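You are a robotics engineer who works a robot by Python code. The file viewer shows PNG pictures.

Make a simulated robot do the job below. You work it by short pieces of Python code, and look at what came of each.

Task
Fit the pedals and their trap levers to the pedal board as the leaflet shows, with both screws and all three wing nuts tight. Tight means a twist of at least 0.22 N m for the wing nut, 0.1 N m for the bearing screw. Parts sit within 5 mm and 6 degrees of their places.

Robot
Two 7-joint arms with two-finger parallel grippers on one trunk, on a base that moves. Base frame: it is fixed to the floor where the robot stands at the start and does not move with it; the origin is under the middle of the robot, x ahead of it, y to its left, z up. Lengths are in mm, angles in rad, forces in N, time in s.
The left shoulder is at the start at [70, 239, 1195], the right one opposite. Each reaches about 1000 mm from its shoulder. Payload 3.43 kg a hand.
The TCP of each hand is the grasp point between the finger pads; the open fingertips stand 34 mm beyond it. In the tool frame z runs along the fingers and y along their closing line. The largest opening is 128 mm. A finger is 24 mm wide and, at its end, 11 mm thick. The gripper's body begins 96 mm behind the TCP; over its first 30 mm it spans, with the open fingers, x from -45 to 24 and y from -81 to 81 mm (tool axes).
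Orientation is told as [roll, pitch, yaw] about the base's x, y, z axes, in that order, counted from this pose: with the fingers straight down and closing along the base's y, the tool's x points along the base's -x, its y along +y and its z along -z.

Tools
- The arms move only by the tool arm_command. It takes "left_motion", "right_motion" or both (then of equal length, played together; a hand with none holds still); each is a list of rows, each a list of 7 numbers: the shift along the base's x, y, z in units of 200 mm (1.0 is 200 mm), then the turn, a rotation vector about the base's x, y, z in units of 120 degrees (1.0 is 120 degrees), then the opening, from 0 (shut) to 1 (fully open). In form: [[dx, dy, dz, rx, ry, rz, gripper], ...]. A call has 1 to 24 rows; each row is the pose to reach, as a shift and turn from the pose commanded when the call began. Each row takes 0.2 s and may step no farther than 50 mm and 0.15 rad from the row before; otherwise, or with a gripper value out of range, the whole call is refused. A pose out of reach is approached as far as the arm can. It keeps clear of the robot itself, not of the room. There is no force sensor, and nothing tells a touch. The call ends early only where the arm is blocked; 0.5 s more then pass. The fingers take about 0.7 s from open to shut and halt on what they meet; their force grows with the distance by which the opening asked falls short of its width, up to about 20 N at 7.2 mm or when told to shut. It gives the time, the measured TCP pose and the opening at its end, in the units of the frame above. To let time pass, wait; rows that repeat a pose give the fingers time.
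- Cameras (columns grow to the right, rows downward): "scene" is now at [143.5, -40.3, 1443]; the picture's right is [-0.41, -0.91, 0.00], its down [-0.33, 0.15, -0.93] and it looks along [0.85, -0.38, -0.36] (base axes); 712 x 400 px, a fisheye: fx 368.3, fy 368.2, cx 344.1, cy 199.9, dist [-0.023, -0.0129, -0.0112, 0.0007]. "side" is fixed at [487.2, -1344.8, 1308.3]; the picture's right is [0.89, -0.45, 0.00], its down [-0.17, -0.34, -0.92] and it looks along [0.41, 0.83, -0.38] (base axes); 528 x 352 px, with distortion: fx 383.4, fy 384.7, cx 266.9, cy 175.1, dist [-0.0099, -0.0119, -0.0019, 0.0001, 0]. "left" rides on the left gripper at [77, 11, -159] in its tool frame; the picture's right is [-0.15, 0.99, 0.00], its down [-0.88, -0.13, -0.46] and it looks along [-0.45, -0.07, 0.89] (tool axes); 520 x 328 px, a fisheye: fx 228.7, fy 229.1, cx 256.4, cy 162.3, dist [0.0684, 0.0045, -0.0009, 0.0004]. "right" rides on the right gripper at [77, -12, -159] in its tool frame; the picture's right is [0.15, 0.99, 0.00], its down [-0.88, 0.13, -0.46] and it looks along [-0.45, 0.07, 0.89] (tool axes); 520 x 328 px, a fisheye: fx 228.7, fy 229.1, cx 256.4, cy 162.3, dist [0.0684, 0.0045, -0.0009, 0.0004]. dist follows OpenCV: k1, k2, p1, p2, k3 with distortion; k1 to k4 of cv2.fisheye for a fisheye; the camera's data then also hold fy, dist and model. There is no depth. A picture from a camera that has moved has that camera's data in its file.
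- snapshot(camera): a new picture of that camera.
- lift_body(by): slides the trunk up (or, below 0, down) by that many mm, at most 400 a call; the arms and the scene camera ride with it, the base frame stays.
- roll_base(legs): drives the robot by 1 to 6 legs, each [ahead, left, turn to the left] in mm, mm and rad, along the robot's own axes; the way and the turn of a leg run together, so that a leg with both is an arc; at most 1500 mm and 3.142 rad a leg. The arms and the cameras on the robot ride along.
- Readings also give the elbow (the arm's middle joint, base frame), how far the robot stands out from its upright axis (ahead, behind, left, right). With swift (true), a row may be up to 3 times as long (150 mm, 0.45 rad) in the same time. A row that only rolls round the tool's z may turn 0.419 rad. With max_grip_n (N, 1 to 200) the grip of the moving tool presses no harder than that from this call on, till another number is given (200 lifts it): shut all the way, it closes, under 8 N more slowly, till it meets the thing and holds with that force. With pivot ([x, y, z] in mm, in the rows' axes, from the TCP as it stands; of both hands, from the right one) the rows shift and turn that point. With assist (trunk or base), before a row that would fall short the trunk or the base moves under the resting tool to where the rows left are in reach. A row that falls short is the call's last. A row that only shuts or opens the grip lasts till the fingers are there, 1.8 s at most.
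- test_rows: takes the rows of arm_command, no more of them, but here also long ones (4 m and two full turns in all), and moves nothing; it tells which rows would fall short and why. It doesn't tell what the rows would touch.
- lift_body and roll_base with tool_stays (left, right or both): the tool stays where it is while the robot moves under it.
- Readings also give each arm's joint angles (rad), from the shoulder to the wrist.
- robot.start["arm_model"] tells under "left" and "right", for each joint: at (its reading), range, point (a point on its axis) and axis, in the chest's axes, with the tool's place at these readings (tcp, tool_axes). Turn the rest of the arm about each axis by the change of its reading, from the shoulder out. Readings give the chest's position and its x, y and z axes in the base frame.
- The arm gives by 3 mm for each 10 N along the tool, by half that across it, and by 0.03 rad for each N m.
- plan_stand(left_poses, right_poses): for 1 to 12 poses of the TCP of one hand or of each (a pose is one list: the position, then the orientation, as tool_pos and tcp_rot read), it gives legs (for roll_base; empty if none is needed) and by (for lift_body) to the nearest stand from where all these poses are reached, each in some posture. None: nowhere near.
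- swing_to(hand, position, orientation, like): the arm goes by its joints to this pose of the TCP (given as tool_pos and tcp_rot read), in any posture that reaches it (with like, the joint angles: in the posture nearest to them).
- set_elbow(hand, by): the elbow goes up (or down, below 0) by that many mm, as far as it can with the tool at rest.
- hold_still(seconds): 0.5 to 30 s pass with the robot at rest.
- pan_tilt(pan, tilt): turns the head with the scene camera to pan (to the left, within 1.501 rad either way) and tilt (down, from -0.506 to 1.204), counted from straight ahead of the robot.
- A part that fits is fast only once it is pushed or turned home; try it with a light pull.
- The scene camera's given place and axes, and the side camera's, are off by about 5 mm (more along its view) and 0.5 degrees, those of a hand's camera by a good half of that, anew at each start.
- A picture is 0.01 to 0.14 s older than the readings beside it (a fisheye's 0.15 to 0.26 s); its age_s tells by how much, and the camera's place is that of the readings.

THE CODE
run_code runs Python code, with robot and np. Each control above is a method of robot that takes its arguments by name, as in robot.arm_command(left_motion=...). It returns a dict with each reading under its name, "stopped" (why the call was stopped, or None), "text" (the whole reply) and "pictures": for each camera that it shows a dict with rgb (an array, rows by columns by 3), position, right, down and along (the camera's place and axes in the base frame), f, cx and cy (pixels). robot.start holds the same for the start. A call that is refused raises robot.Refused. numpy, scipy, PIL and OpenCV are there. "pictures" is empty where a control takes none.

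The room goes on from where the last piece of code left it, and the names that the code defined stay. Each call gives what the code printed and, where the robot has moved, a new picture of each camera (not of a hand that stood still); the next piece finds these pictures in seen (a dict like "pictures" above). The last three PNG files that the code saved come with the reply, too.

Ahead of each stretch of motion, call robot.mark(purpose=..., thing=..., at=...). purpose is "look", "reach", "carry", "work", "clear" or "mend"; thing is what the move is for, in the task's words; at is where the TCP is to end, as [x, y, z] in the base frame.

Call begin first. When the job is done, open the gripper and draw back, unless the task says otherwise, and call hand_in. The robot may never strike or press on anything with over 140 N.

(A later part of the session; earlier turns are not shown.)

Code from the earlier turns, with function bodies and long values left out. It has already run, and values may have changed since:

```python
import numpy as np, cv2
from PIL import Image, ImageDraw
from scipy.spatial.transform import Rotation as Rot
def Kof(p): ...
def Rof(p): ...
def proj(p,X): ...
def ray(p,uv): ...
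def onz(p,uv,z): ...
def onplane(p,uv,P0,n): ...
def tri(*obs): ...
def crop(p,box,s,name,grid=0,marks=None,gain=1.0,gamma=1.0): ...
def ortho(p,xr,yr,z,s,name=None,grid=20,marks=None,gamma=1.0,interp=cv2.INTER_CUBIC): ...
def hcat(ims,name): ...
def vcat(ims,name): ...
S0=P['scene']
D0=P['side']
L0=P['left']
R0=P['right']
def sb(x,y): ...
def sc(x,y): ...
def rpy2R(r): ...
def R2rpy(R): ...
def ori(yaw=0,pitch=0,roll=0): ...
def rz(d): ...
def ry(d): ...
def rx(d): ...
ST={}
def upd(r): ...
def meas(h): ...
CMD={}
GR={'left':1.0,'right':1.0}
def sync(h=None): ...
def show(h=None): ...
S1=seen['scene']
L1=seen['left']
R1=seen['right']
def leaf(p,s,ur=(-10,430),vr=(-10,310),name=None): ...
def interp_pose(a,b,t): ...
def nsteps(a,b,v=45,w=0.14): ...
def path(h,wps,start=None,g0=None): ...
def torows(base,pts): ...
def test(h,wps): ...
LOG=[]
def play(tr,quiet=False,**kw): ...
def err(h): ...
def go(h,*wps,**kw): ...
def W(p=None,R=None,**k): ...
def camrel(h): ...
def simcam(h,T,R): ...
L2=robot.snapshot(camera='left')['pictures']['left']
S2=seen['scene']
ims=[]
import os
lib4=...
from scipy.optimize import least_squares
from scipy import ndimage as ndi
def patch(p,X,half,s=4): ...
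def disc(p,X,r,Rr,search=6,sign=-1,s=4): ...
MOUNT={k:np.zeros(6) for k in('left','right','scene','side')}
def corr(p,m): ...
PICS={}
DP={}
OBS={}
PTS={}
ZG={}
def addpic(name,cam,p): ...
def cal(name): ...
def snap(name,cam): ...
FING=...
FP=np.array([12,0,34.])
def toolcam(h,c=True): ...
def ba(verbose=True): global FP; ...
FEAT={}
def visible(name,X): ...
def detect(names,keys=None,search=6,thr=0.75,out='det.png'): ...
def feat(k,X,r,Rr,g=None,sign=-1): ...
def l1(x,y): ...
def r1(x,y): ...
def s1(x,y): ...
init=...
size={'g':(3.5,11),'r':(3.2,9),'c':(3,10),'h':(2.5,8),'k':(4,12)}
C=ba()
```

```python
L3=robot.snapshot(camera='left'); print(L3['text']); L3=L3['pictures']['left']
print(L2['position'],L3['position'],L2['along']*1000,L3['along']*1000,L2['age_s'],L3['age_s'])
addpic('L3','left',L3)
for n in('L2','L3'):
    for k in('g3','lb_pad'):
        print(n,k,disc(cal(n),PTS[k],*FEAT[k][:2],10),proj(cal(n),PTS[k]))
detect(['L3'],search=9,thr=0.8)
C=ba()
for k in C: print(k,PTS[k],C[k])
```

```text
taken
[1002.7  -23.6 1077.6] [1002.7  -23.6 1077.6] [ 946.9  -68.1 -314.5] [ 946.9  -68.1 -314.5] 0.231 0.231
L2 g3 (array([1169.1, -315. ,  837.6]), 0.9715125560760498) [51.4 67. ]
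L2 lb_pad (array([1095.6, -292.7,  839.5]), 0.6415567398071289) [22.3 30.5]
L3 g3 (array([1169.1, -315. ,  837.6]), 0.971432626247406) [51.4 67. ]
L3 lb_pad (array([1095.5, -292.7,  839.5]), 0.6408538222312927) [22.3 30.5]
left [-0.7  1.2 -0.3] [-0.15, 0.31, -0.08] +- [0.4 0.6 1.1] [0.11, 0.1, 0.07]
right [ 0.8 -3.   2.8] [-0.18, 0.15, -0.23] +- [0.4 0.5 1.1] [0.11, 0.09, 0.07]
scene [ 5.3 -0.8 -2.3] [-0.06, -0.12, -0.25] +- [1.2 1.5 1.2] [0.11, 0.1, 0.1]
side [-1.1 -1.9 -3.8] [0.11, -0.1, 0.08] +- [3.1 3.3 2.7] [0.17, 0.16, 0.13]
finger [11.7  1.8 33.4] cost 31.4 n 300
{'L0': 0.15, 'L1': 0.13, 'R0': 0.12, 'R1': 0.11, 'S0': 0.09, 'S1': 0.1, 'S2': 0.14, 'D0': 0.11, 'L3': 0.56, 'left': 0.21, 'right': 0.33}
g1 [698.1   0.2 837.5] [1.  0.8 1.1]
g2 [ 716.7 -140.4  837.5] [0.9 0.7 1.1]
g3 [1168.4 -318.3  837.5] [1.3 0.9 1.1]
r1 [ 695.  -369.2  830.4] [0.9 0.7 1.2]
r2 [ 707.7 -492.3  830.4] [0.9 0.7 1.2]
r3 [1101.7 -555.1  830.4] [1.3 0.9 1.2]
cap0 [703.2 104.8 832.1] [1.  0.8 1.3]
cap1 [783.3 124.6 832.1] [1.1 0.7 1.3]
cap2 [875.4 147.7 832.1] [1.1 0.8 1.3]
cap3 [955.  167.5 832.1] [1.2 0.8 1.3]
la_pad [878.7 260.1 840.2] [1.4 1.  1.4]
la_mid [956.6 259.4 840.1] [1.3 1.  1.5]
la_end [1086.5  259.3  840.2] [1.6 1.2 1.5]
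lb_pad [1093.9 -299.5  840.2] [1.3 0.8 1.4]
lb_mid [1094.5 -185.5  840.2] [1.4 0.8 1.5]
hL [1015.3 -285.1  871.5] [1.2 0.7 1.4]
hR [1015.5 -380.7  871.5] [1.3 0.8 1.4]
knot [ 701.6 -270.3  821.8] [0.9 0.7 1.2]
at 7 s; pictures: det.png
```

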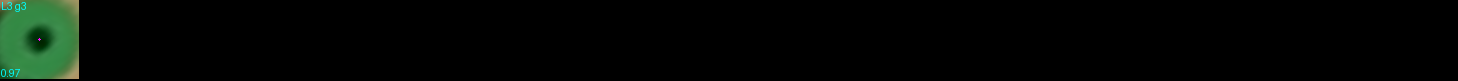

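```python
lib5=r'''
def curve(h,ps,R=None,g=None,v=45,w=0.135,rad=40,rspan=(0,1),gspan=(0,1),start=None,g0=None,ease=True,Rs=None):
    """through points ps with rounded corners; turn over rspan of the way, grip over gspan"""
    cur=start or CMD[h]; g0=GR[h] if g0 is None else g0; g=g0 if g is None else g; R=cur[1] if R is None else R
    P=[cur[0]]+[np.array(p,float) for p in ps]; dense=[P[0]]
    for i in range(1,len(P)-1):
        a,b,c=P[i-1],P[i],P[i+1]; la=np.linalg.norm(b-a); lc=np.linalg.norm(c-b)
        if la<1e-6 or lc<1e-6: continue
        r=min(rad,la*0.5,lc*0.5); p0=b+(a-b)/la*r; p2=b+(c-b)/lc*r
        for t in np.linspace(0,1,12): dense.append((1-t)**2*p0+2*t*(1-t)*b+t*t*p2)
    dense.append(P[-1]); dense=np.array(dense)
    s=np.r_[0,np.cumsum(np.linalg.norm(np.diff(dense,axis=0),axis=1))]; L=max(s[-1],1e-6)
    u=np.linspace(0,1,600); pos=np.stack([np.interp(u*L,s,dense[:,k]) for k in range(3)],1)
    rv=Rot.from_matrix(R@cur[1].T).as_rotvec() if Rs is None else np.asarray(Rs,float)
    fr=np.clip((u-rspan[0])/(rspan[1]-rspan[0]),0,1); fg=np.clip((u-gspan[0])/(gspan[1]-gspan[0]),0,1)
    vv=v*np.ones(599)
    if ease: vv=np.minimum(v,np.minimum(18+0.7*u[:-1]*L,12+0.5*(1-u[1:])*L))
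    cost=np.r_[0,np.cumsum(np.maximum(np.diff(u)*L/vv,np.diff(fr)*np.linalg.norm(rv)/w))]
    n=max(1,int(np.ceil(cost[-1]-1e-6))); out=[]
    for c in np.linspace(0,cost[-1],n+1)[1:]:
        t=np.interp(c,cost,u) if cost[-1]>1e-9 else 1.
        out.append((np.array([np.interp(t,u,pos[:,k]) for k in range(3)]),Rot.from_rotvec(rv*np.interp(t,u,fr)).as_matrix()@cur[1],g0+(g-g0)*np.interp(t,u,fg)))
    return out
def fly(h,ps,R=None,g=None,kw={},**k): return play({h:curve(h,ps,R,g,**k)},**kw)
def check(h,pts):
    k=int(np.ceil(len(pts)/24)); sub=pts[k-1::k]
    if sub[-1] is not pts[-1]: sub=sub[:23]+[pts[-1]]
    t=robot.test_rows(**{h+'_motion':torows(CMD[h],sub)})['text']; print(len(pts),'rows:',t); return 'every row is in reach' in t
def O(mm): return mm/128.
def grip(h,g,**kw):
    return play({h:[(CMD[h][0],CMD[h][1],g)]},**kw)
TZ=821.8; TIP=33.5
'''
open('lib5.py','w').write(lib5); exec(lib5)
OBS.pop(('L3','g3'))
g=PTS['g2']; T=[g[0],g[1],915]
pts=curve('left',[[760,-130,1000],T],ori(0),O(60),rad=70,rspan=(0,0.8))
if check('left',pts):
    robot.mark(purpose='reach',thing='green felt',at=[g[0],g[1],858])
    play({'left':pts})
    A=snap('L4a','left')
```

```text
13 rows: every row is in reach
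left pos [ 716.4 -138.8  915.3] rpy [-0.1  0.3  0.2] w 60.0 q [1.63, 0.82, -1.78, 2.45, 1.46, -1.43, 1.64] elb [ 702.5  194.6 1203.9]
   meas-cmd [-0.3  1.6  0.3] deg [-0.06, 0.29, 0.23]
at 11 s; pictures: scene, left, side
```

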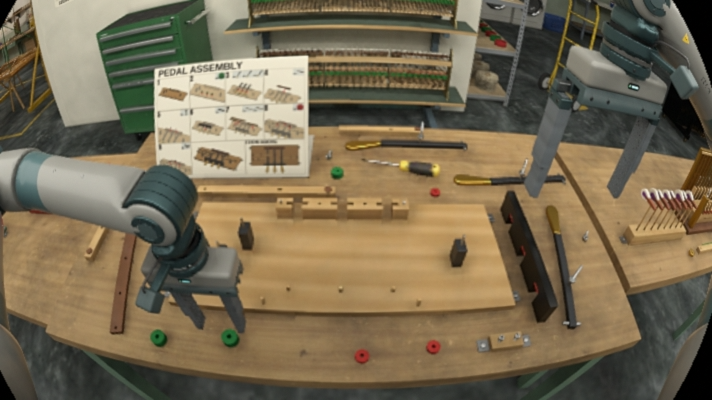

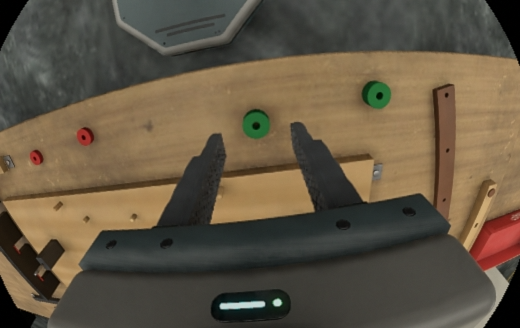

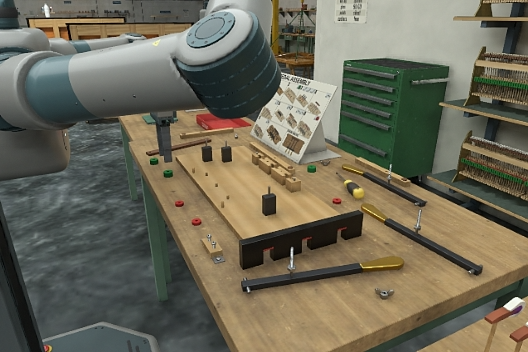

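```python
B=addpic('L4','left',seen['left']); addpic('S4','scene',seen['scene'])
print(A['position'],B['position'],A['age_s'],B['age_s'])
for k in('g1','g2','r1','r2','cap0','cap1','knot'):
    print(k,PTS[k],disc(A,PTS[k],*FEAT[k][:2])[0]-PTS[k],disc(B,PTS[k],*FEAT[k][:2])[0]-PTS[k])
c=toolcam('left'); m=proj(c,[[sx*FP[0],sy*(30+FP[1]),FP[2]] for sy in(-1,1) for sx in(1,-1)]); print(m)
crop(B,(190,95,330,185),10,'a.png',grid=10,marks=m,gamma=0.7)
```

```text
[ 640.8 -128.1 1074.7] [ 640.8 -128.1 1074.7] 0.233 0.233
g1 [698.1   0.2 837.5] [-0.8  1.8  0. ] [-0.8  1.8  0. ]
g2 [ 716.7 -140.4  837.5] [-0.4  1.4  0. ] [-0.4  1.3  0. ]
r1 [ 695.  -369.2  830.4] [-0.9  1.   0. ] [-0.9  1.   0. ]
r2 [ 707.7 -492.3  830.4] [-0.8  0.2  0. ] [-0.8  0.2  0. ]
cap0 [703.2 104.8 832.1] [-0.9  1.7  0. ] [-0.9  1.7  0. ]
cap1 [783.3 124.6 832.1] [-1.2  1.5  0. ] [-1.2  1.5  0. ]
knot [ 701.6 -270.3  821.8] [-0.3  1.1  0. ] [-0.2  1.2  0. ]
[[220.1 132.9]
 [225.3 156.1]
 [290.6 122.9]
 [292.7 147. ]]
at 11 s; pictures: a.png
```

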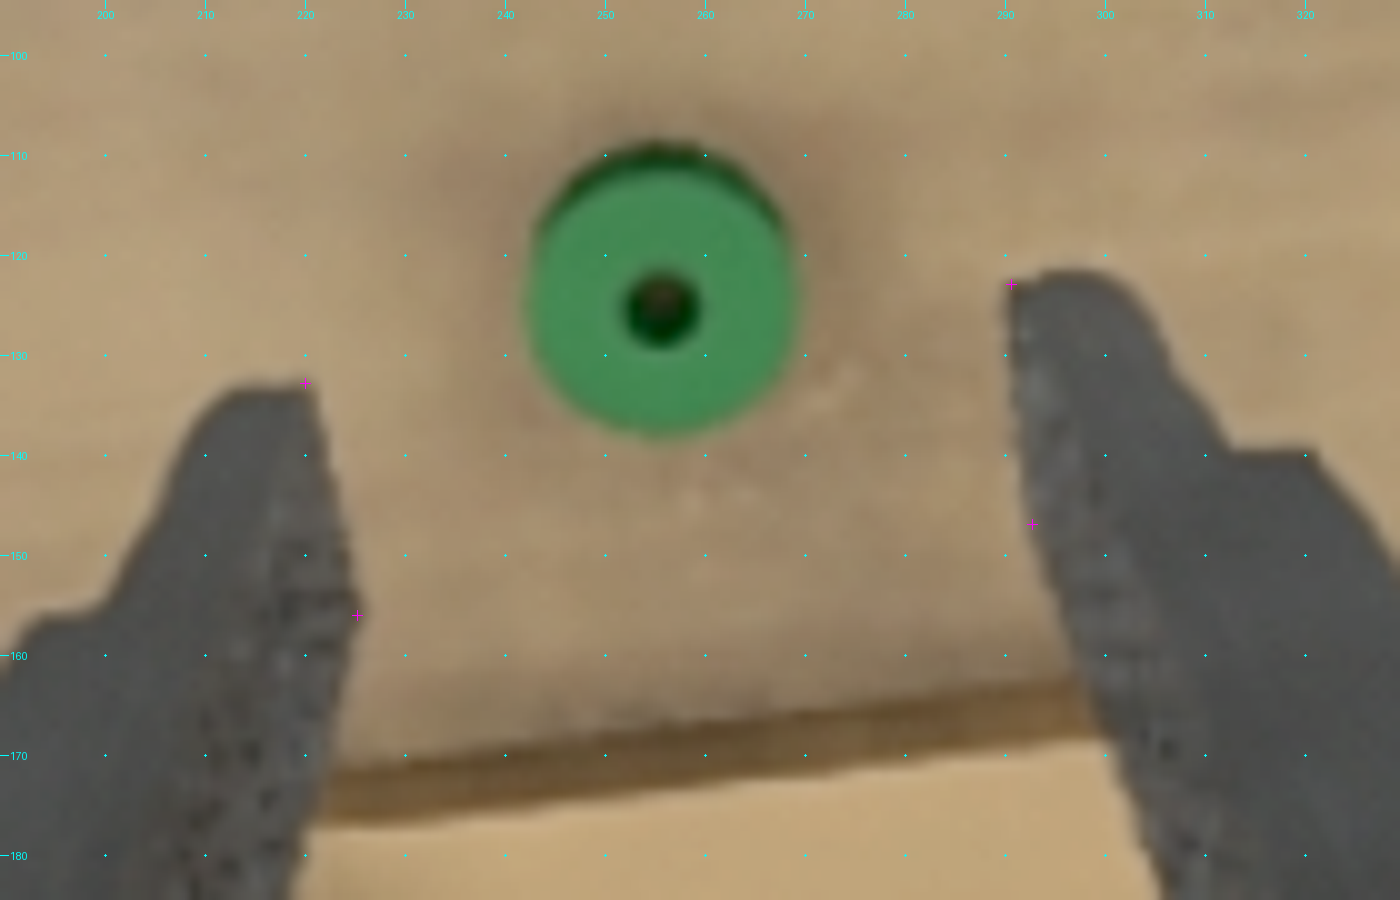

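```python
for i in range(3):
    r=upd(robot.hold_still(seconds=0.5)); A=snap('t%d'%i,'left')
    print(r['time'],r['left_tool_pos'],r['left_tcp_rot'],r['chest position'],r['right_tool_pos'],r['robot x, y, heading'],A['position'],A['along']*1000)
    for k in('g1','g2','r1'):
        X=disc(A,PTS[k],*FEAT[k][:2])[0]; print('   ',k,X-PTS[k],np.round(proj(A,X),2).tolist())
print([np.round(proj(B,disc(B,PTS[k],*FEAT[k][:2])[0]),2).tolist() for k in('g1','g2','r1')])
```

```text
11.3 [716.4, -138.7, 915.4] [-0.001, 0.005, 0.004] [320.7, -335.4, 1192.8] [751.7, -626.4, 1178.2] [318.3, -336.6, 0.0] [ 640.8 -128.1 1074.8] [ 449.5  -62.1 -891.1]
    g1 [-0.1  0.5  0. ] [377.98, 96.03]
    g2 [-0.1  0.7  0. ] [255.21, 126.0]
    r1 [-0.4  1.5  0. ] [83.56, 137.4]
11.8 [716.5, -138.7, 915.4] [-0.001, 0.005, 0.004] [320.7, -335.4, 1192.8] [751.7, -626.4, 1178.2] [318.3, -336.6, 0.0] [ 640.8 -128.  1074.8] [ 449.5  -62.1 -891.1]
    g1 [-0.   0.6  0. ] [377.98, 96.08]
    g2 [-0.1  0.9  0. ] [255.24, 125.93]
    r1 [-0.4  1.4  0. ] [83.46, 137.41]
12.3 [716.4, -138.7, 915.4] [-0.001, 0.005, 0.004] [320.7, -335.4, 1192.8] [751.7, -626.4, 1178.2] [318.3, -336.6, 0.0] [ 640.8 -128.1 1074.8] [ 449.4  -62.2 -891.1]
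    g1 [-0.1  0.5  0. ] [377.97, 96.02]
    g2 [0.1 0.7 0. ] [255.19, 126.13]
    r1 [-0.3  1.5  0. ] [83.57, 137.45]
[[379.09, 95.38], [255.71, 125.67], [83.1, 137.11]]
at 12 s; pictures: scene, side
```

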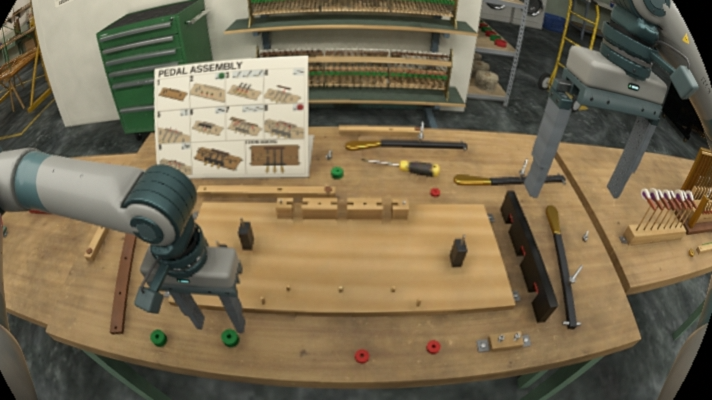

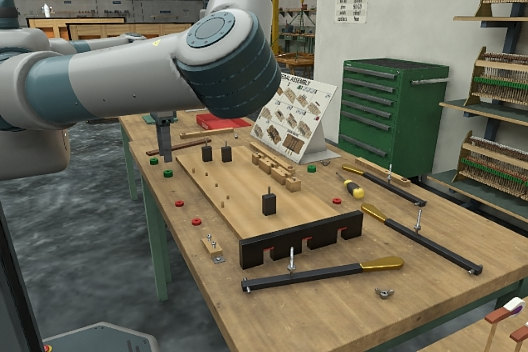

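```python
PICS['L4']=PICS['t2']
FING['left']+=[(1,-1,60,(220.8,132.7)),(1,1,60,(290.2,122.8))]
detect(['L4'],search=4,thr=0.85); C=ba()
for k in C: print(k,PTS[k],C[k])
lib6=r'''
def look(name,h):
    upd(robot.hold_still(seconds=0.5)); q=snap(name,h); POSE[name]=meas(h); return q
POSE={}
def aim(h,p,R=None,k=1.0):
    """commanded pose that should bring the measured pose to p,R"""
    m=meas(h); c=CMD[h]; R=c[1] if R is None else R
    dr=Rot.from_matrix(c[1]@m[1].T).as_rotvec()*k
    return np.array(p,float)+k*(c[0]-m[0]), Rot.from_rotvec(dr).as_matrix()@R
def totool(pose,X): return pose[1].T@(np.asarray(X)-pose[0])
'''
open('lib6.py','w').write(lib6); exec(lib6)
g=PTS['g2']; TZ=PTS['knot'][2]
p,R=aim('left',[g[0],g[1],g[2]-16+3+TIP],ori(0))
fly('left',[p],R,O(44))
grip('left',0,max_grip_n=12)
A=look('L5','left')
```

```text
left [-1.1  1.1  1.3] [-0.16, 0.38, 0.02] +- [0.3 0.5 1.2] [0.09, 0.08, 0.07]
right [ 0.7 -3.   4.5] [-0.11, 0.18, -0.18] +- [0.4 0.5 1.1] [0.09, 0.08, 0.07]
scene [ 4.5 -0.2 -0.9] [-0.11, -0.07, -0.19] +- [1.1 1.4 1.2] [0.11, 0.1, 0.09]
side [-1.1  0.  -3.5] [0.12, -0.09, 0.16] +- [3.1 3.3 2.6] [0.17, 0.15, 0.13]
finger [11.6  1.3 33.5] cost 28.9 n 316
{'L0': 0.14, 'L1': 0.1, 'R0': 0.1, 'R1': 0.11, 'S0': 0.09, 'S1': 0.11, 'S2': 0.13, 'D0': 0.09, 'L4': 0.11, 'left': 0.2, 'right': 0.32}
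g1 [698.6   0.5 836.3] [0.6 0.5 1.2]
g2 [ 717.1 -140.   836.3] [0.6 0.4 1.2]
g3 [1166.9 -319.   836.3] [1.2 0.8 1.3]
r1 [ 695.2 -368.6  828.2] [0.6 0.5 1.2]
r2 [ 707.8 -491.9  828.2] [0.7 0.6 1.2]
r3 [1101.6 -555.3  828.2] [1.1 0.8 1.2]
cap0 [704.  105.2 830.5] [0.7 0.6 1.3]
cap1 [784.  124.9 830.5] [0.8 0.6 1.3]
cap2 [876.1 147.8 830.4] [0.8 0.7 1.3]
cap3 [955.8 167.5 830.5] [0.9 0.7 1.3]
la_pad [880.  260.4 838.3] [1.2 0.9 1.5]
la_mid [957.6 259.6 838.4] [1.1 0.9 1.6]
la_end [1087.5  259.2  838.5] [1.3 1.1 1.6]
lb_pad [1094.  -299.6  838.3] [1.1 0.7 1.5]
lb_mid [1094.7 -185.7  838.5] [1.2 0.7 1.6]
hL [1015.4 -285.2  869.6] [1.1 0.6 1.5]
hR [1015.6 -380.7  869.6] [1.2 0.7 1.5]
knot [ 701.8 -269.8  820. ] [0.7 0.5 1.3]
left pos [ 715.  -139.2  856.6] rpy [ 0.1 -0.1 -0.3] w 44.0 q [1.52, 0.8, -1.86, 2.42, 1.3, -1.38, 1.65] elb [ 708.1  192.4 1166.6]
   meas-cmd [-2.3  2.5  0.2] deg [0.06, 0.23, -0.06]
left pos [ 714.5 -139.4  856.2] rpy [ 0.1 -0.5 -0.2] w 0.2 q [1.52, 0.8, -1.86, 2.43, 1.29, -1.39, 1.66] elb [ 705.6  189.5 1165.4]
   meas-cmd [-2.8  2.3 -0.2] deg [0.06, -0.17, 0.0]
at 16 s; pictures: scene, left, side, det.png
```

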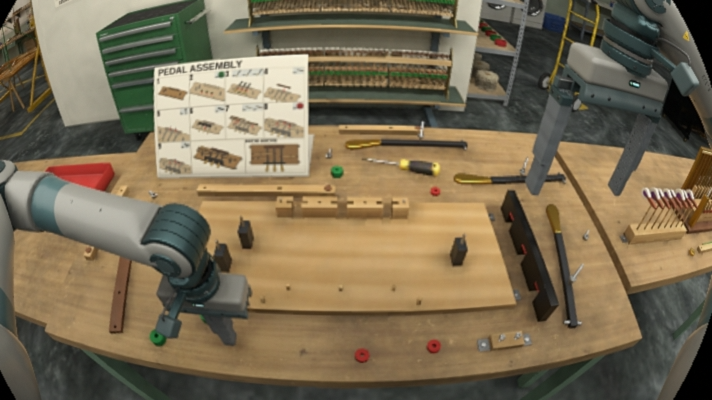

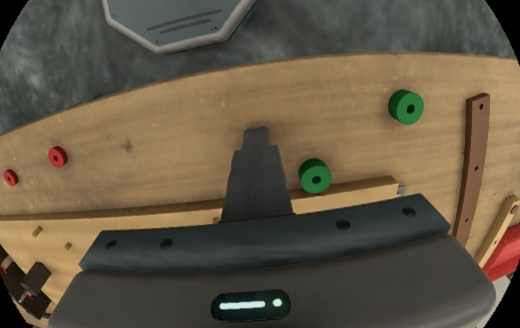

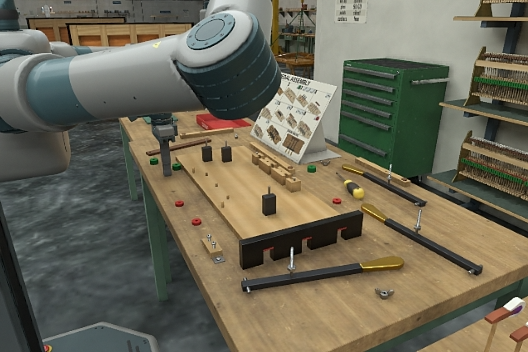

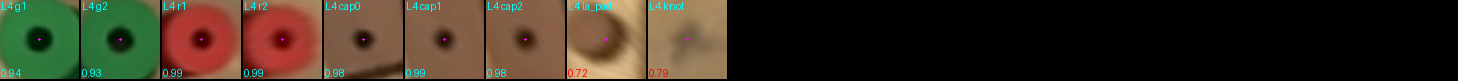

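```python
for r in LOG[-2:]:
    print(r['text']); print(r['pictures'].keys())
A=cal('L5')
X=onz(A,(316,179),836.3); print(disc(A,X,3.5,11))
ims=[]
for r in LOG[-2:]:
    if 'left' in r['pictures']: ims.append(crop(r['pictures']['left'],(190,95,350,215),5,None,grid=10,gamma=0.7))
ims.append(crop(A,(190,95,350,215),5,None,grid=10,gamma=0.7))
hcat(ims,'a.png')
hcat([crop(seen['side'],(130,105,210,185),9,None),crop(seen['scene'],(150,270,260,380),6.5,None)],'b.png')
```

```text
time: 13.4
left_tool_pos: [715.0, -139.2, 856.6]
left_tcp_rot: [0.002, -0.001, -0.005]
left_grip_width: 44.0
left_joint angles: [1.525, 0.799, -1.862, 2.421, 1.302, -1.384, 1.646]
left_elbow: [708.1, 192.4, 1166.6]
right_tool_pos: [751.6, -626.3, 1178.4]
right_tcp_rot: [0.002, 0.001, 0.0]
right_grip_width: 128.0
right_joint angles: [1.768, 0.962, -1.093, 2.155, -1.086, 2.018, -1.806]
right_elbow: [647.2, -907.8, 1256.3]
left joints allow a turn about the tool's z of: [4.712, -1.396]
trunk travel left (down, up): [-675.0, 265.0]
robot x, y, heading: [318.3, -336.6, 0.0]
stands out: [481.0, 299.0, 602.0, 654.0]
chest position: [321.8, -335.7, 1188.0]
chest axes: [[1.0, 0.0019, -0.0035], [-0.0019, 1.0, 0.0003], [0.0035, -0.0002, 1.0]]
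head pan, tilt: [0.0, 0.752]
dict_keys([])
time: 15.4
left_tool_pos: [714.5, -139.4, 856.2]
left_tcp_rot: [0.002, -0.008, -0.004]
left_grip_width: 0.2
left_joint angles: [1.524, 0.799, -1.862, 2.428, 1.288, -1.388, 1.655]
left_elbow: [705.6, 189.5, 1165.4]
right_tool_pos: [751.7, -626.4, 1178.2]
right_tcp_rot: [0.002, 0.001, 0.0]
right_grip_width: 128.0
right_joint angles: [1.768, 0.962, -1.094, 2.155, -1.086, 2.018, -1.806]
right_elbow: [647.2, -907.8, 1256.3]
left joints allow a turn about the tool's z of: [4.712, -1.396]
trunk travel left (down, up): [-670.0, 270.0]
robot x, y, heading: [318.3, -336.6, 0.0]
stands out: [481.0, 299.0, 602.0, 654.0]
chest position: [321.8, -335.8, 1188.0]
chest axes: [[1.0, 0.0018, -0.0035], [-0.0018, 1.0, 0.0003], [0.0035, -0.0003, 1.0]]
head pan, tilt: [0.0, 0.752]
dict_keys([])
(array([759.5, -90.6, 836.3]), 0.9184470176696777)
at 16 s; pictures: a.png, b.png
```

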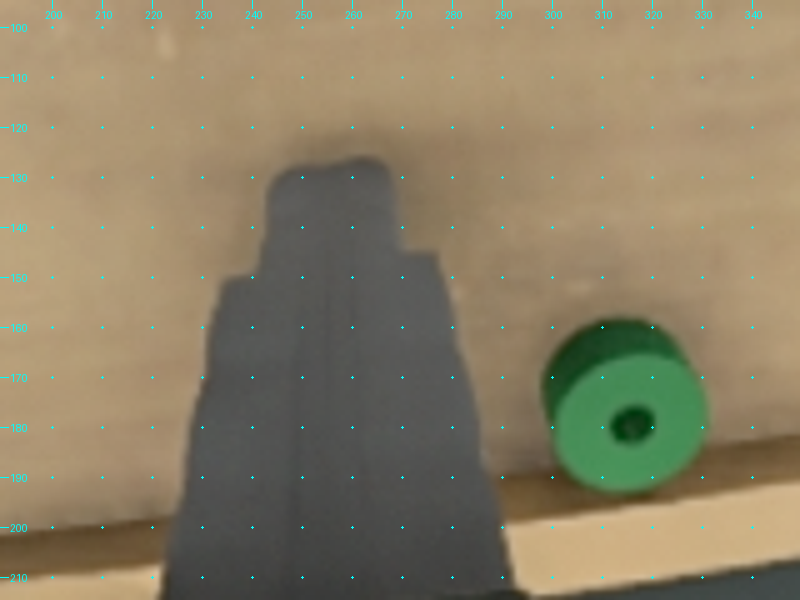

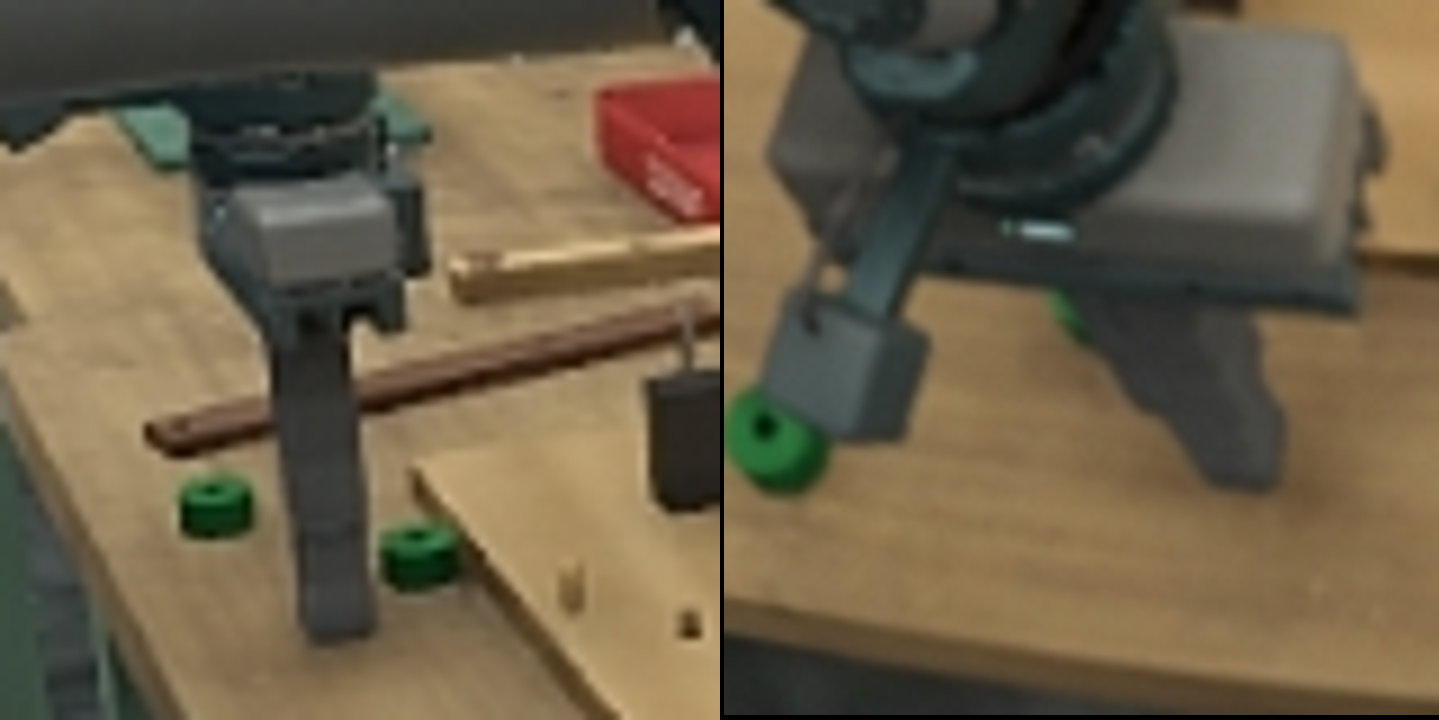

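```python
D=cal('D0'); m=meas('left')
print(proj(D,[m[0]+m[1]@np.array([sx*12,-11,TIP]) for sx in(1,-1)]))
for k in [k for k in OBS if k[1]=='g2']: OBS[(k[0],'g2old')]=OBS.pop(k)
PTS['g2old']=PTS['g2'].copy(); ZG['g2old']='g'
PTS['g2']=np.array([759.5,-90.6,836.3])
detect(['L5'],search=4,thr=0.85); C=ba(); 
for k in('g1','g2','knot','r1'): print(k,PTS[k],C[k])
g=PTS['g2']; zg=g[2]-16+2+TIP
robot.mark(purpose='mend',thing='green felt',at=[g[0],g[1],zg])
c=CMD['left'][0]
fly('left',[[c[0],c[1],895],[g[0]+1.5,g[1]-1.5,895],[g[0]+1.5,g[1]-1.5,zg]],ori(0),O(48),gspan=(0,0.5),rad=20)
A=look('L6','left')
X,cc=disc(A,g,3.5,11); print(X,cc,totool(meas('left'),X))
crop(A,(190,95,350,215),8,'a.png',grid=10,gamma=0.7)
```

```text
[[164.3 176.5]
 [171.5 175.2]]
left [-1.2  0.7  1.1] [-0.27, 0.4, 0.05] +- [0.3 0.4 1.2] [0.08, 0.07, 0.07]
right [ 0.7 -3.2  4.5] [-0.18, 0.18, -0.16] +- [0.4 0.5 1.1] [0.09, 0.07, 0.07]
scene [ 4.5 -0.2 -0.6] [-0.07, -0.08, -0.16] +- [1.1 1.4 1.2] [0.11, 0.1, 0.09]
side [-0.8 -0.1 -3.5] [0.14, -0.08, 0.16] +- [3.1 3.2 2.6] [0.17, 0.15, 0.13]
finger [11.7  1.3 33.4] cost 33.3 n 337
{'L0': 0.14, 'L1': 0.1, 'R0': 0.13, 'R1': 0.11, 'S0': 0.09, 'S1': 0.11, 'S2': 0.13, 'D0': 0.08, 'L4': 0.13, 'L5': 0.08, 'left': 0.21, 'right': 0.31}
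g1 [699.3   0.5 836.9] [0.6 0.5 1.2]
g2 [758.5 -90.9 836.9] [0.7 0.4 1.2]
knot [ 702.4 -269.6  820.4] [0.7 0.5 1.3]
r1 [ 695.9 -368.4  828.5] [0.6 0.4 1.2]
left pos [758.2 -90.8 856.3] rpy [ 0.2  0.2 -0.3] w 47.8 q [1.56, 0.92, -1.86, 2.3, 1.35, -1.35, 1.4] elb [ 670.9  226.5 1173.4]
   meas-cmd [-1.8  1.6 -0.1] deg [0.17, 0.17, -0.29]
[759.3 -92.  836.9] 0.9128941893577576 [-1.3 -1.  19.3]
at 18 s; pictures: scene, left, side, det.png, a.png
```

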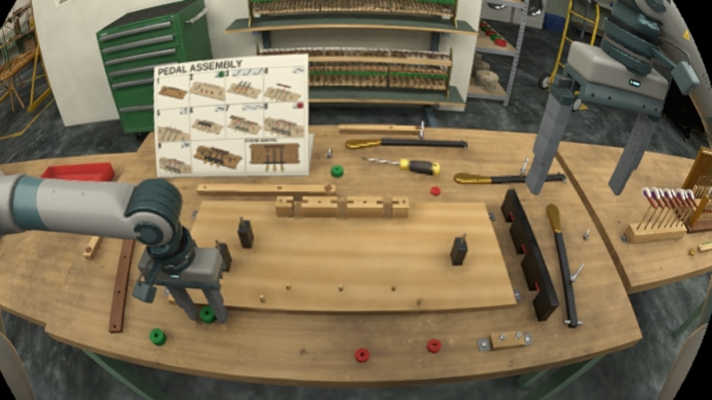

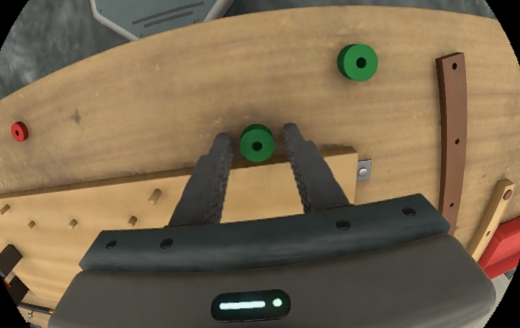

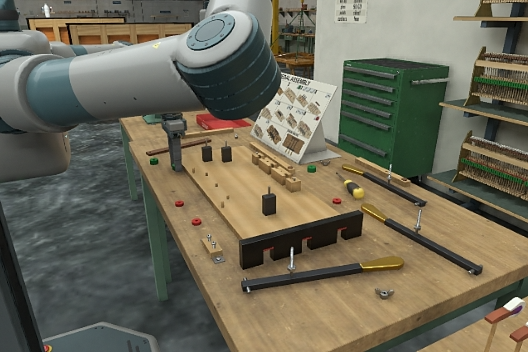

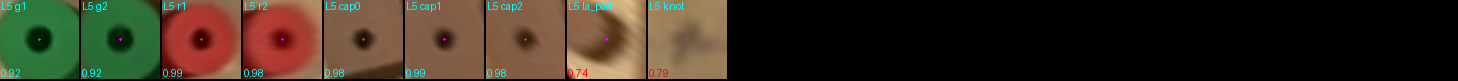

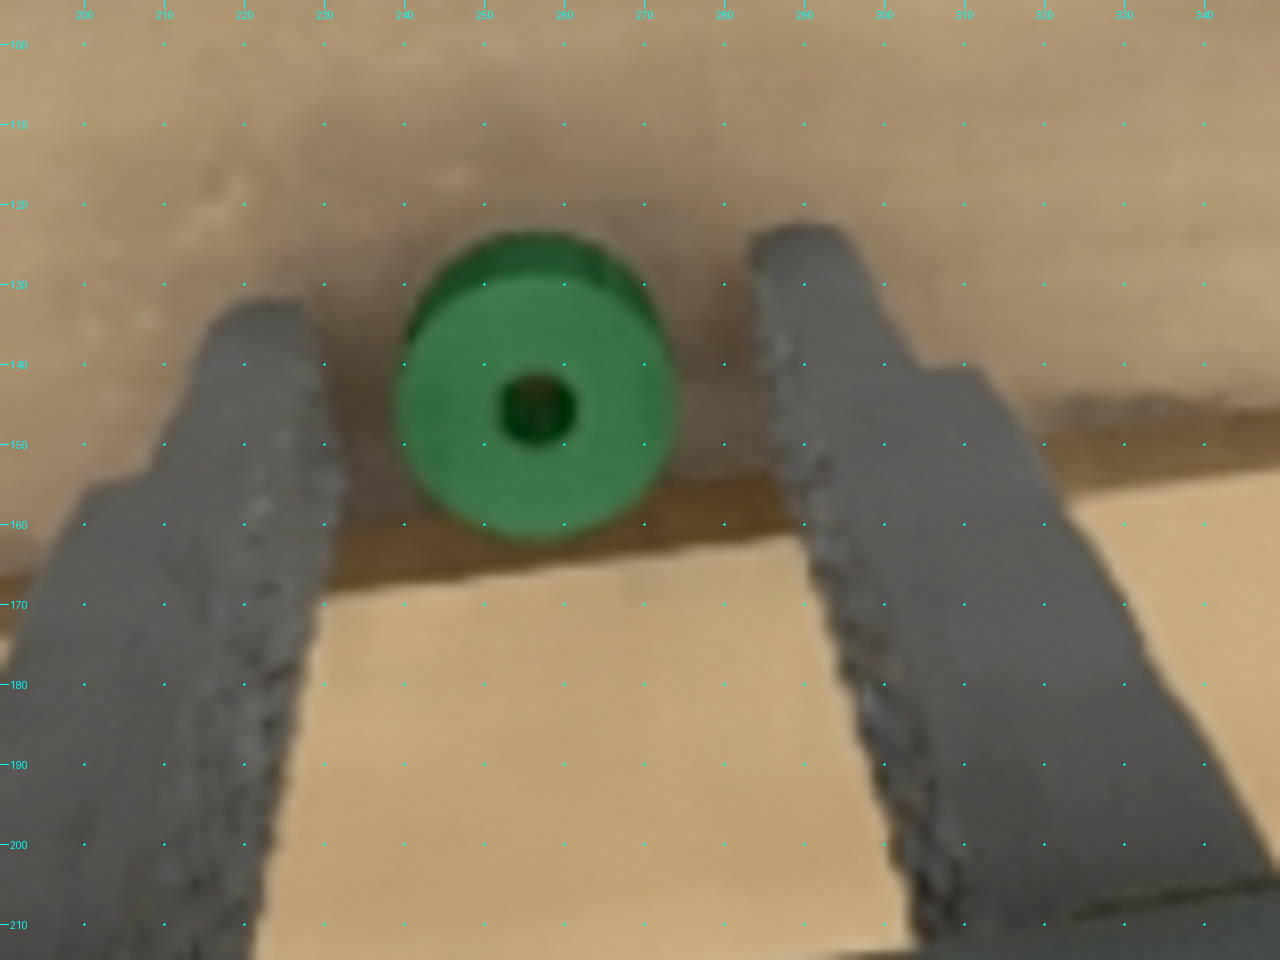

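```python
p,R=CMD['left']; p=p+[0.8,-0.6,0]
play({'left':[(p,R,O(w)) for w in(40,35,31.5,28,28)]},max_grip_n=5)
A=look('L7','left'); print(ST['left_grip_width'])
X,cc=disc(A,PTS['g2'],3.5,11); print(X,cc,totool(meas('left'),X))
crop(A,(190,95,350,215),8,'a.png',grid=10,gamma=0.7)
```

```text
left pos [760.7 -92.3 856.4] rpy [ 0.1 -0.1 -0.3] w 29.7 q [1.55, 0.92, -1.86, 2.3, 1.35, -1.35, 1.41] elb [ 675.5  224.2 1175.3]
   meas-cmd [-0.1  0.7  0. ] deg [0.11, -0.11, -0.34]
28.7
[758.7 -90.6 836.9] 0.8584735989570618 [ 2.1  1.6 19.7]
at 20 s; pictures: scene, left, side, a.png
```

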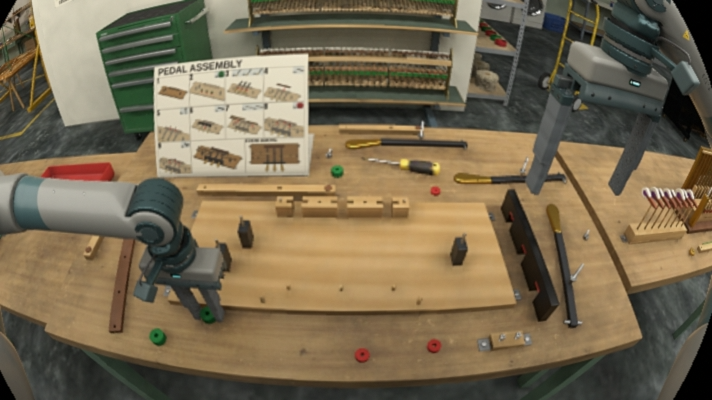

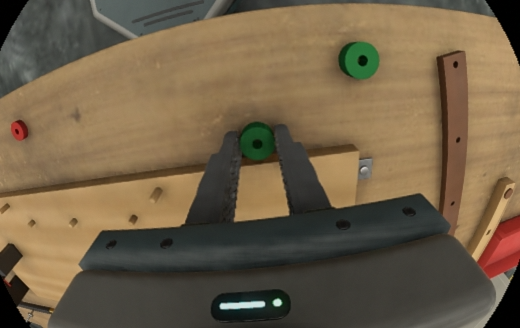

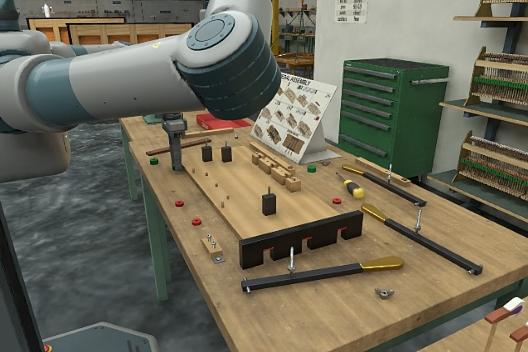

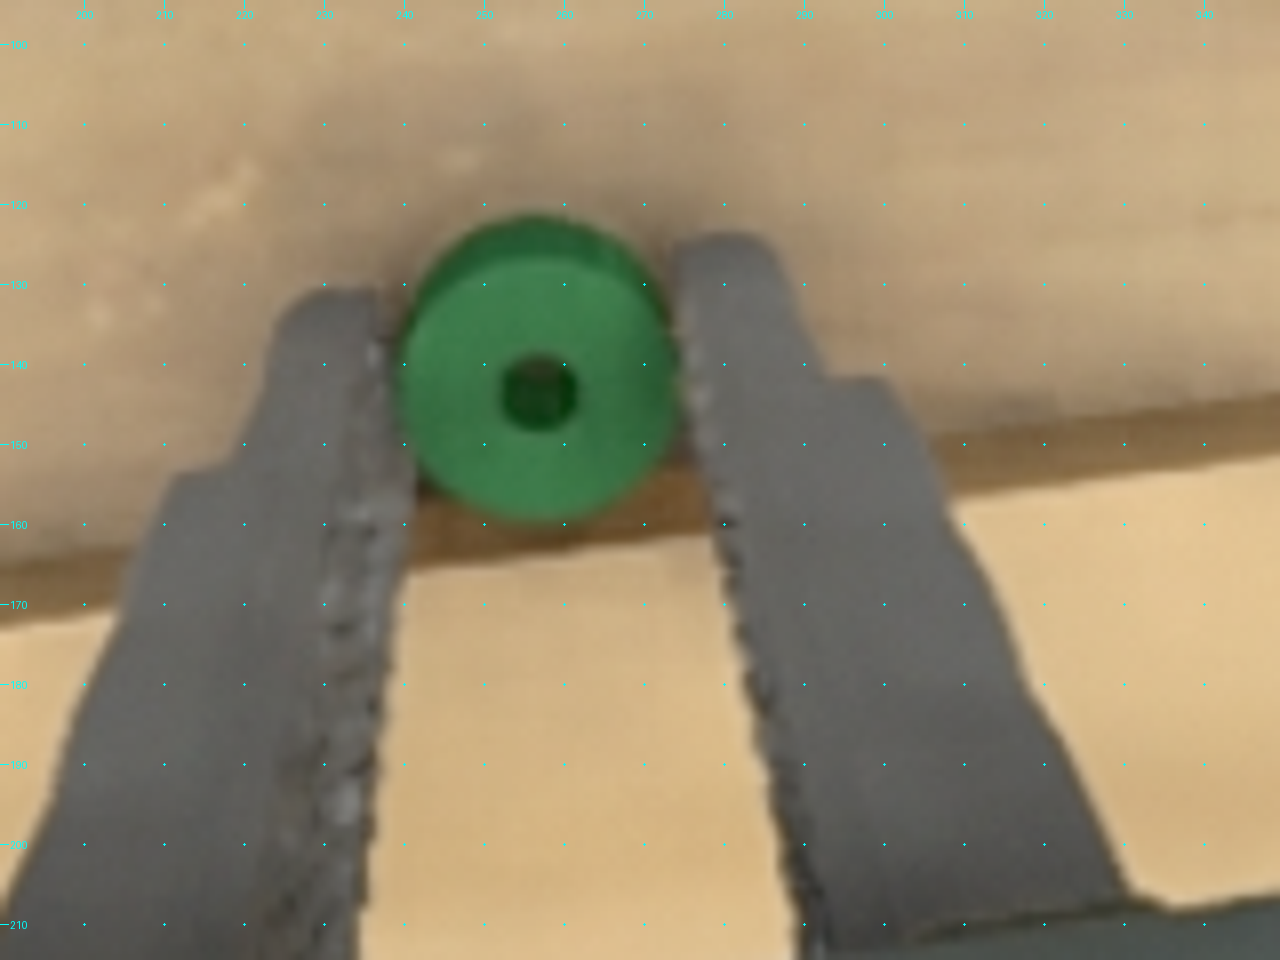

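```python
def intool(h,q,X,z):
    uv=proj(q,X); return onz(toolcam(h),uv,z)
print(intool('left',A,X,19.7), proj(A,X), proj(toolcam('left'),[[0,0,19.7],[2,0,19.7]]))
print(proj(toolcam('left'),[[sx*FP[0],sy*(14.35+FP[1]),FP[2]] for sy in(-1,1) for sx in(1,-1)]))
for n in('L6','L7'):
    q=cal(n); print(n,[ (k,(disc(q,PTS[k],*FEAT[k][:2])[0]-PTS[k])[:2]) for k in('g1','r1','cap0','cap1','cap2')])
ims=[ortho(cal(n),(770,860),(-500,-170),832.5,4.5,None,grid=10) for n in('L7','L1','R1','S2')]
vcat(ims,'a.png')
```

```text
[ 1.8  0.1 19.7] [257. 144.] [[257.2 145.9]
 [256.8 143.7]]
[[237.7 130.2]
 [242.2 153.8]
 [272.8 125.2]
 [275.7 149.2]]
L6 [('g1', array([ 1.1, -1.6])), ('r1', array([ 0.7, -0.2])), ('cap0', array([ 1. , -2.3])), ('cap1', array([ 0.5, -2.4])), ('cap2', array([-0.2, -2.7]))]
L7 [('g1', array([0. , 1.6])), ('r1', array([-0.1,  0.5])), ('cap0', array([-0.1,  1.8])), ('cap1', array([0.3, 2.1])), ('cap2', array([0.6, 2.2]))]
at 20 s; pictures: a.png
```

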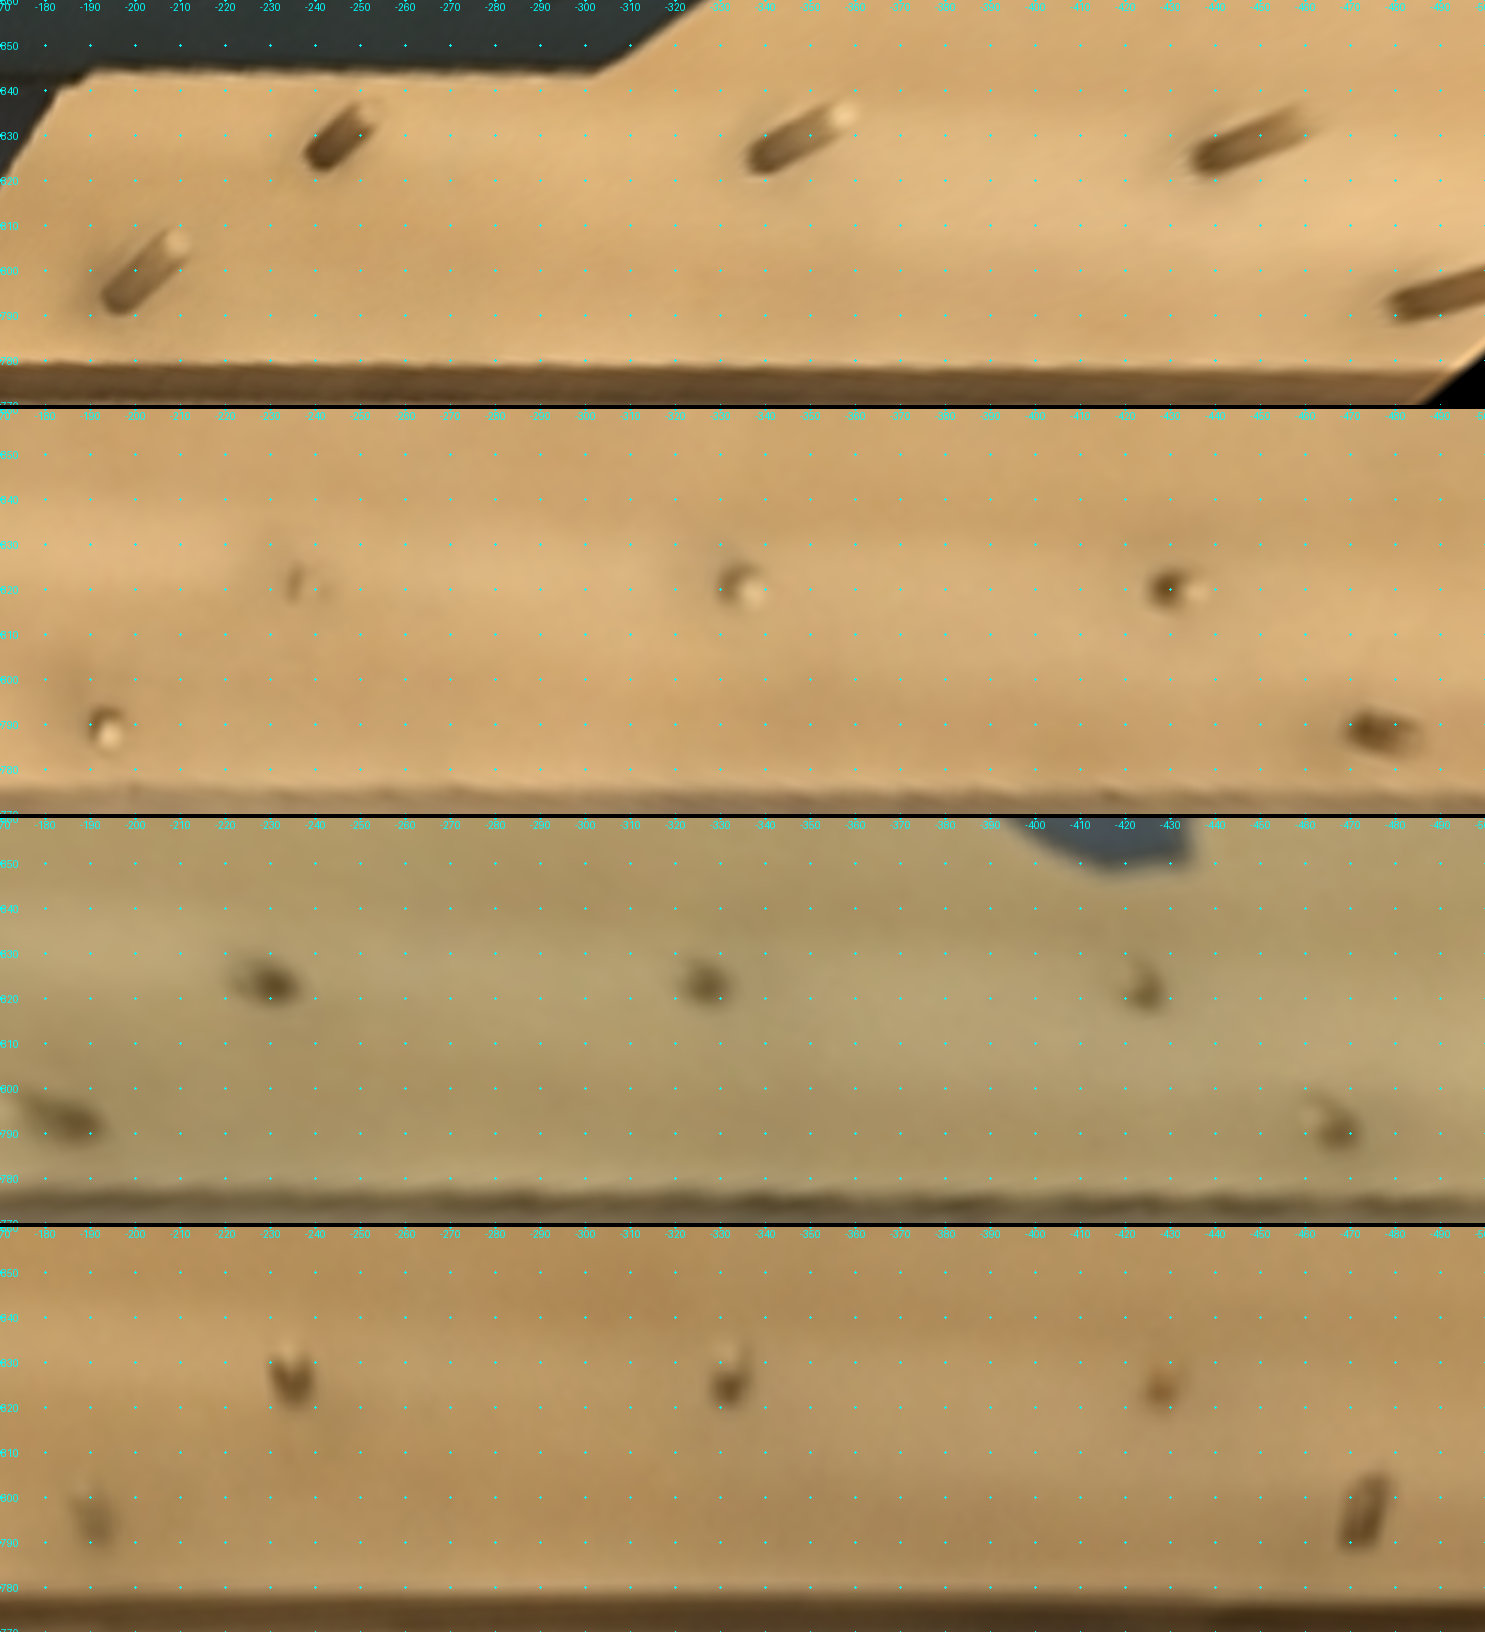

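```python
t0,Q0=camrel('left')
for n in('L5','L6','L7'):
    p=PICS[n][1]; T,R=POSE[n]
    print(n,'campos in tool',R.T@(p['position']-T),'rot mrad',Rot.from_matrix(R.T@Rof(p)@Q0.T).as_rotvec()*1000, 'TCP by cam',p['position']-Rof(p)@Q0.T@t0,'rpy',R2rpy(Rof(p)@Q0.T)*1000,'read',T,R2rpy(R)*1000)
print({n:(DP[n][:3],DP[n][3:]*1000) for n in DP})
r=robot.snapshot(camera='left'); p=r['pictures']['left']; print(r.keys(), p['position'],PICS['L7'][1]['position'],seen['left']['position'])
print(np.array(p['along'])*1000,PICS['L7'][1]['along']*1000,seen['left']['along']*1000)
```

```text
L5 campos in tool [  74.5    9.9 -159.3] rot mrad [-0.4  0.1 -2.1] TCP by cam [ 717.  -140.3  856.8] rpy [  2.4 -10.   -1.9] read [ 714.6 -139.5  856.6] [  2. -10.  -4.]
L6 campos in tool [  74.8   10.  -158.2] rot mrad [-0.3  1.1 -1.7] TCP by cam [759.9 -91.7 855.2] rpy [ 1.3  2.1 -3.3] read [758.  -91.  856.2] [ 1.  1. -5.]
L7 campos in tool [  77.4   12.  -159.3] rot mrad [-1.3 -0.2 -3.5] TCP by cam [760.3 -90.8 856.8] rpy [ 3.3 -2.2 -2.5] read [760.7 -92.3 856.6] [ 2. -2. -6.]
{'L0': (array([ 0.1, -0.1,  0.1]), array([ 0.4,  1.5, -0.2])), 'L1': (array([-0.1,  0.1,  0. ]), array([-0.5, -0.9,  0.1])), 'R0': (array([0.1, 0.1, 0. ]), array([-1. ,  0.7, -0.3])), 'R1': (array([-0. , -0.1,  0. ]), array([ 0.6, -0.3, -0.4])), 'S0': (array([ 0.1,  0.1, -0.1]), array([-0.4, -0. , -0.4])), 'S1': (array([ 0.1, -0.1, -0.3]), array([0.9, 0.6, 0.8])), 'S2': (array([-0.1,  0. ,  0.4]), array([-0.6, -0.7, -0.6])), 'D0': (array([-0., -0., -0.]), array([ 0., -0.,  0.])), 'L3': (array([-0.1,  0. , -0.1]), array([ 0.1, -0.9, -0.4])), 'L4': (array([-0. ,  0.3, -0.1]), array([-1.2,  0.1,  0.2])), 'L5': (array([-0.1, -0.3, -0. ]), array([ 1.1, -0.4, -0.1]))}
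dict_keys(['stopped', 'text', 'taken', 'pictures']) [ 683.1  -80.2 1015.8] [ 683.1  -80.2 1015.8] [ 683.1  -80.2 1015.8]
[ 452.   -66.8 -889.5] [ 452.   -66.8 -889.5] [ 452.   -66.8 -889.5]
at 20 s; pictures: none, as the robot has not moved
```

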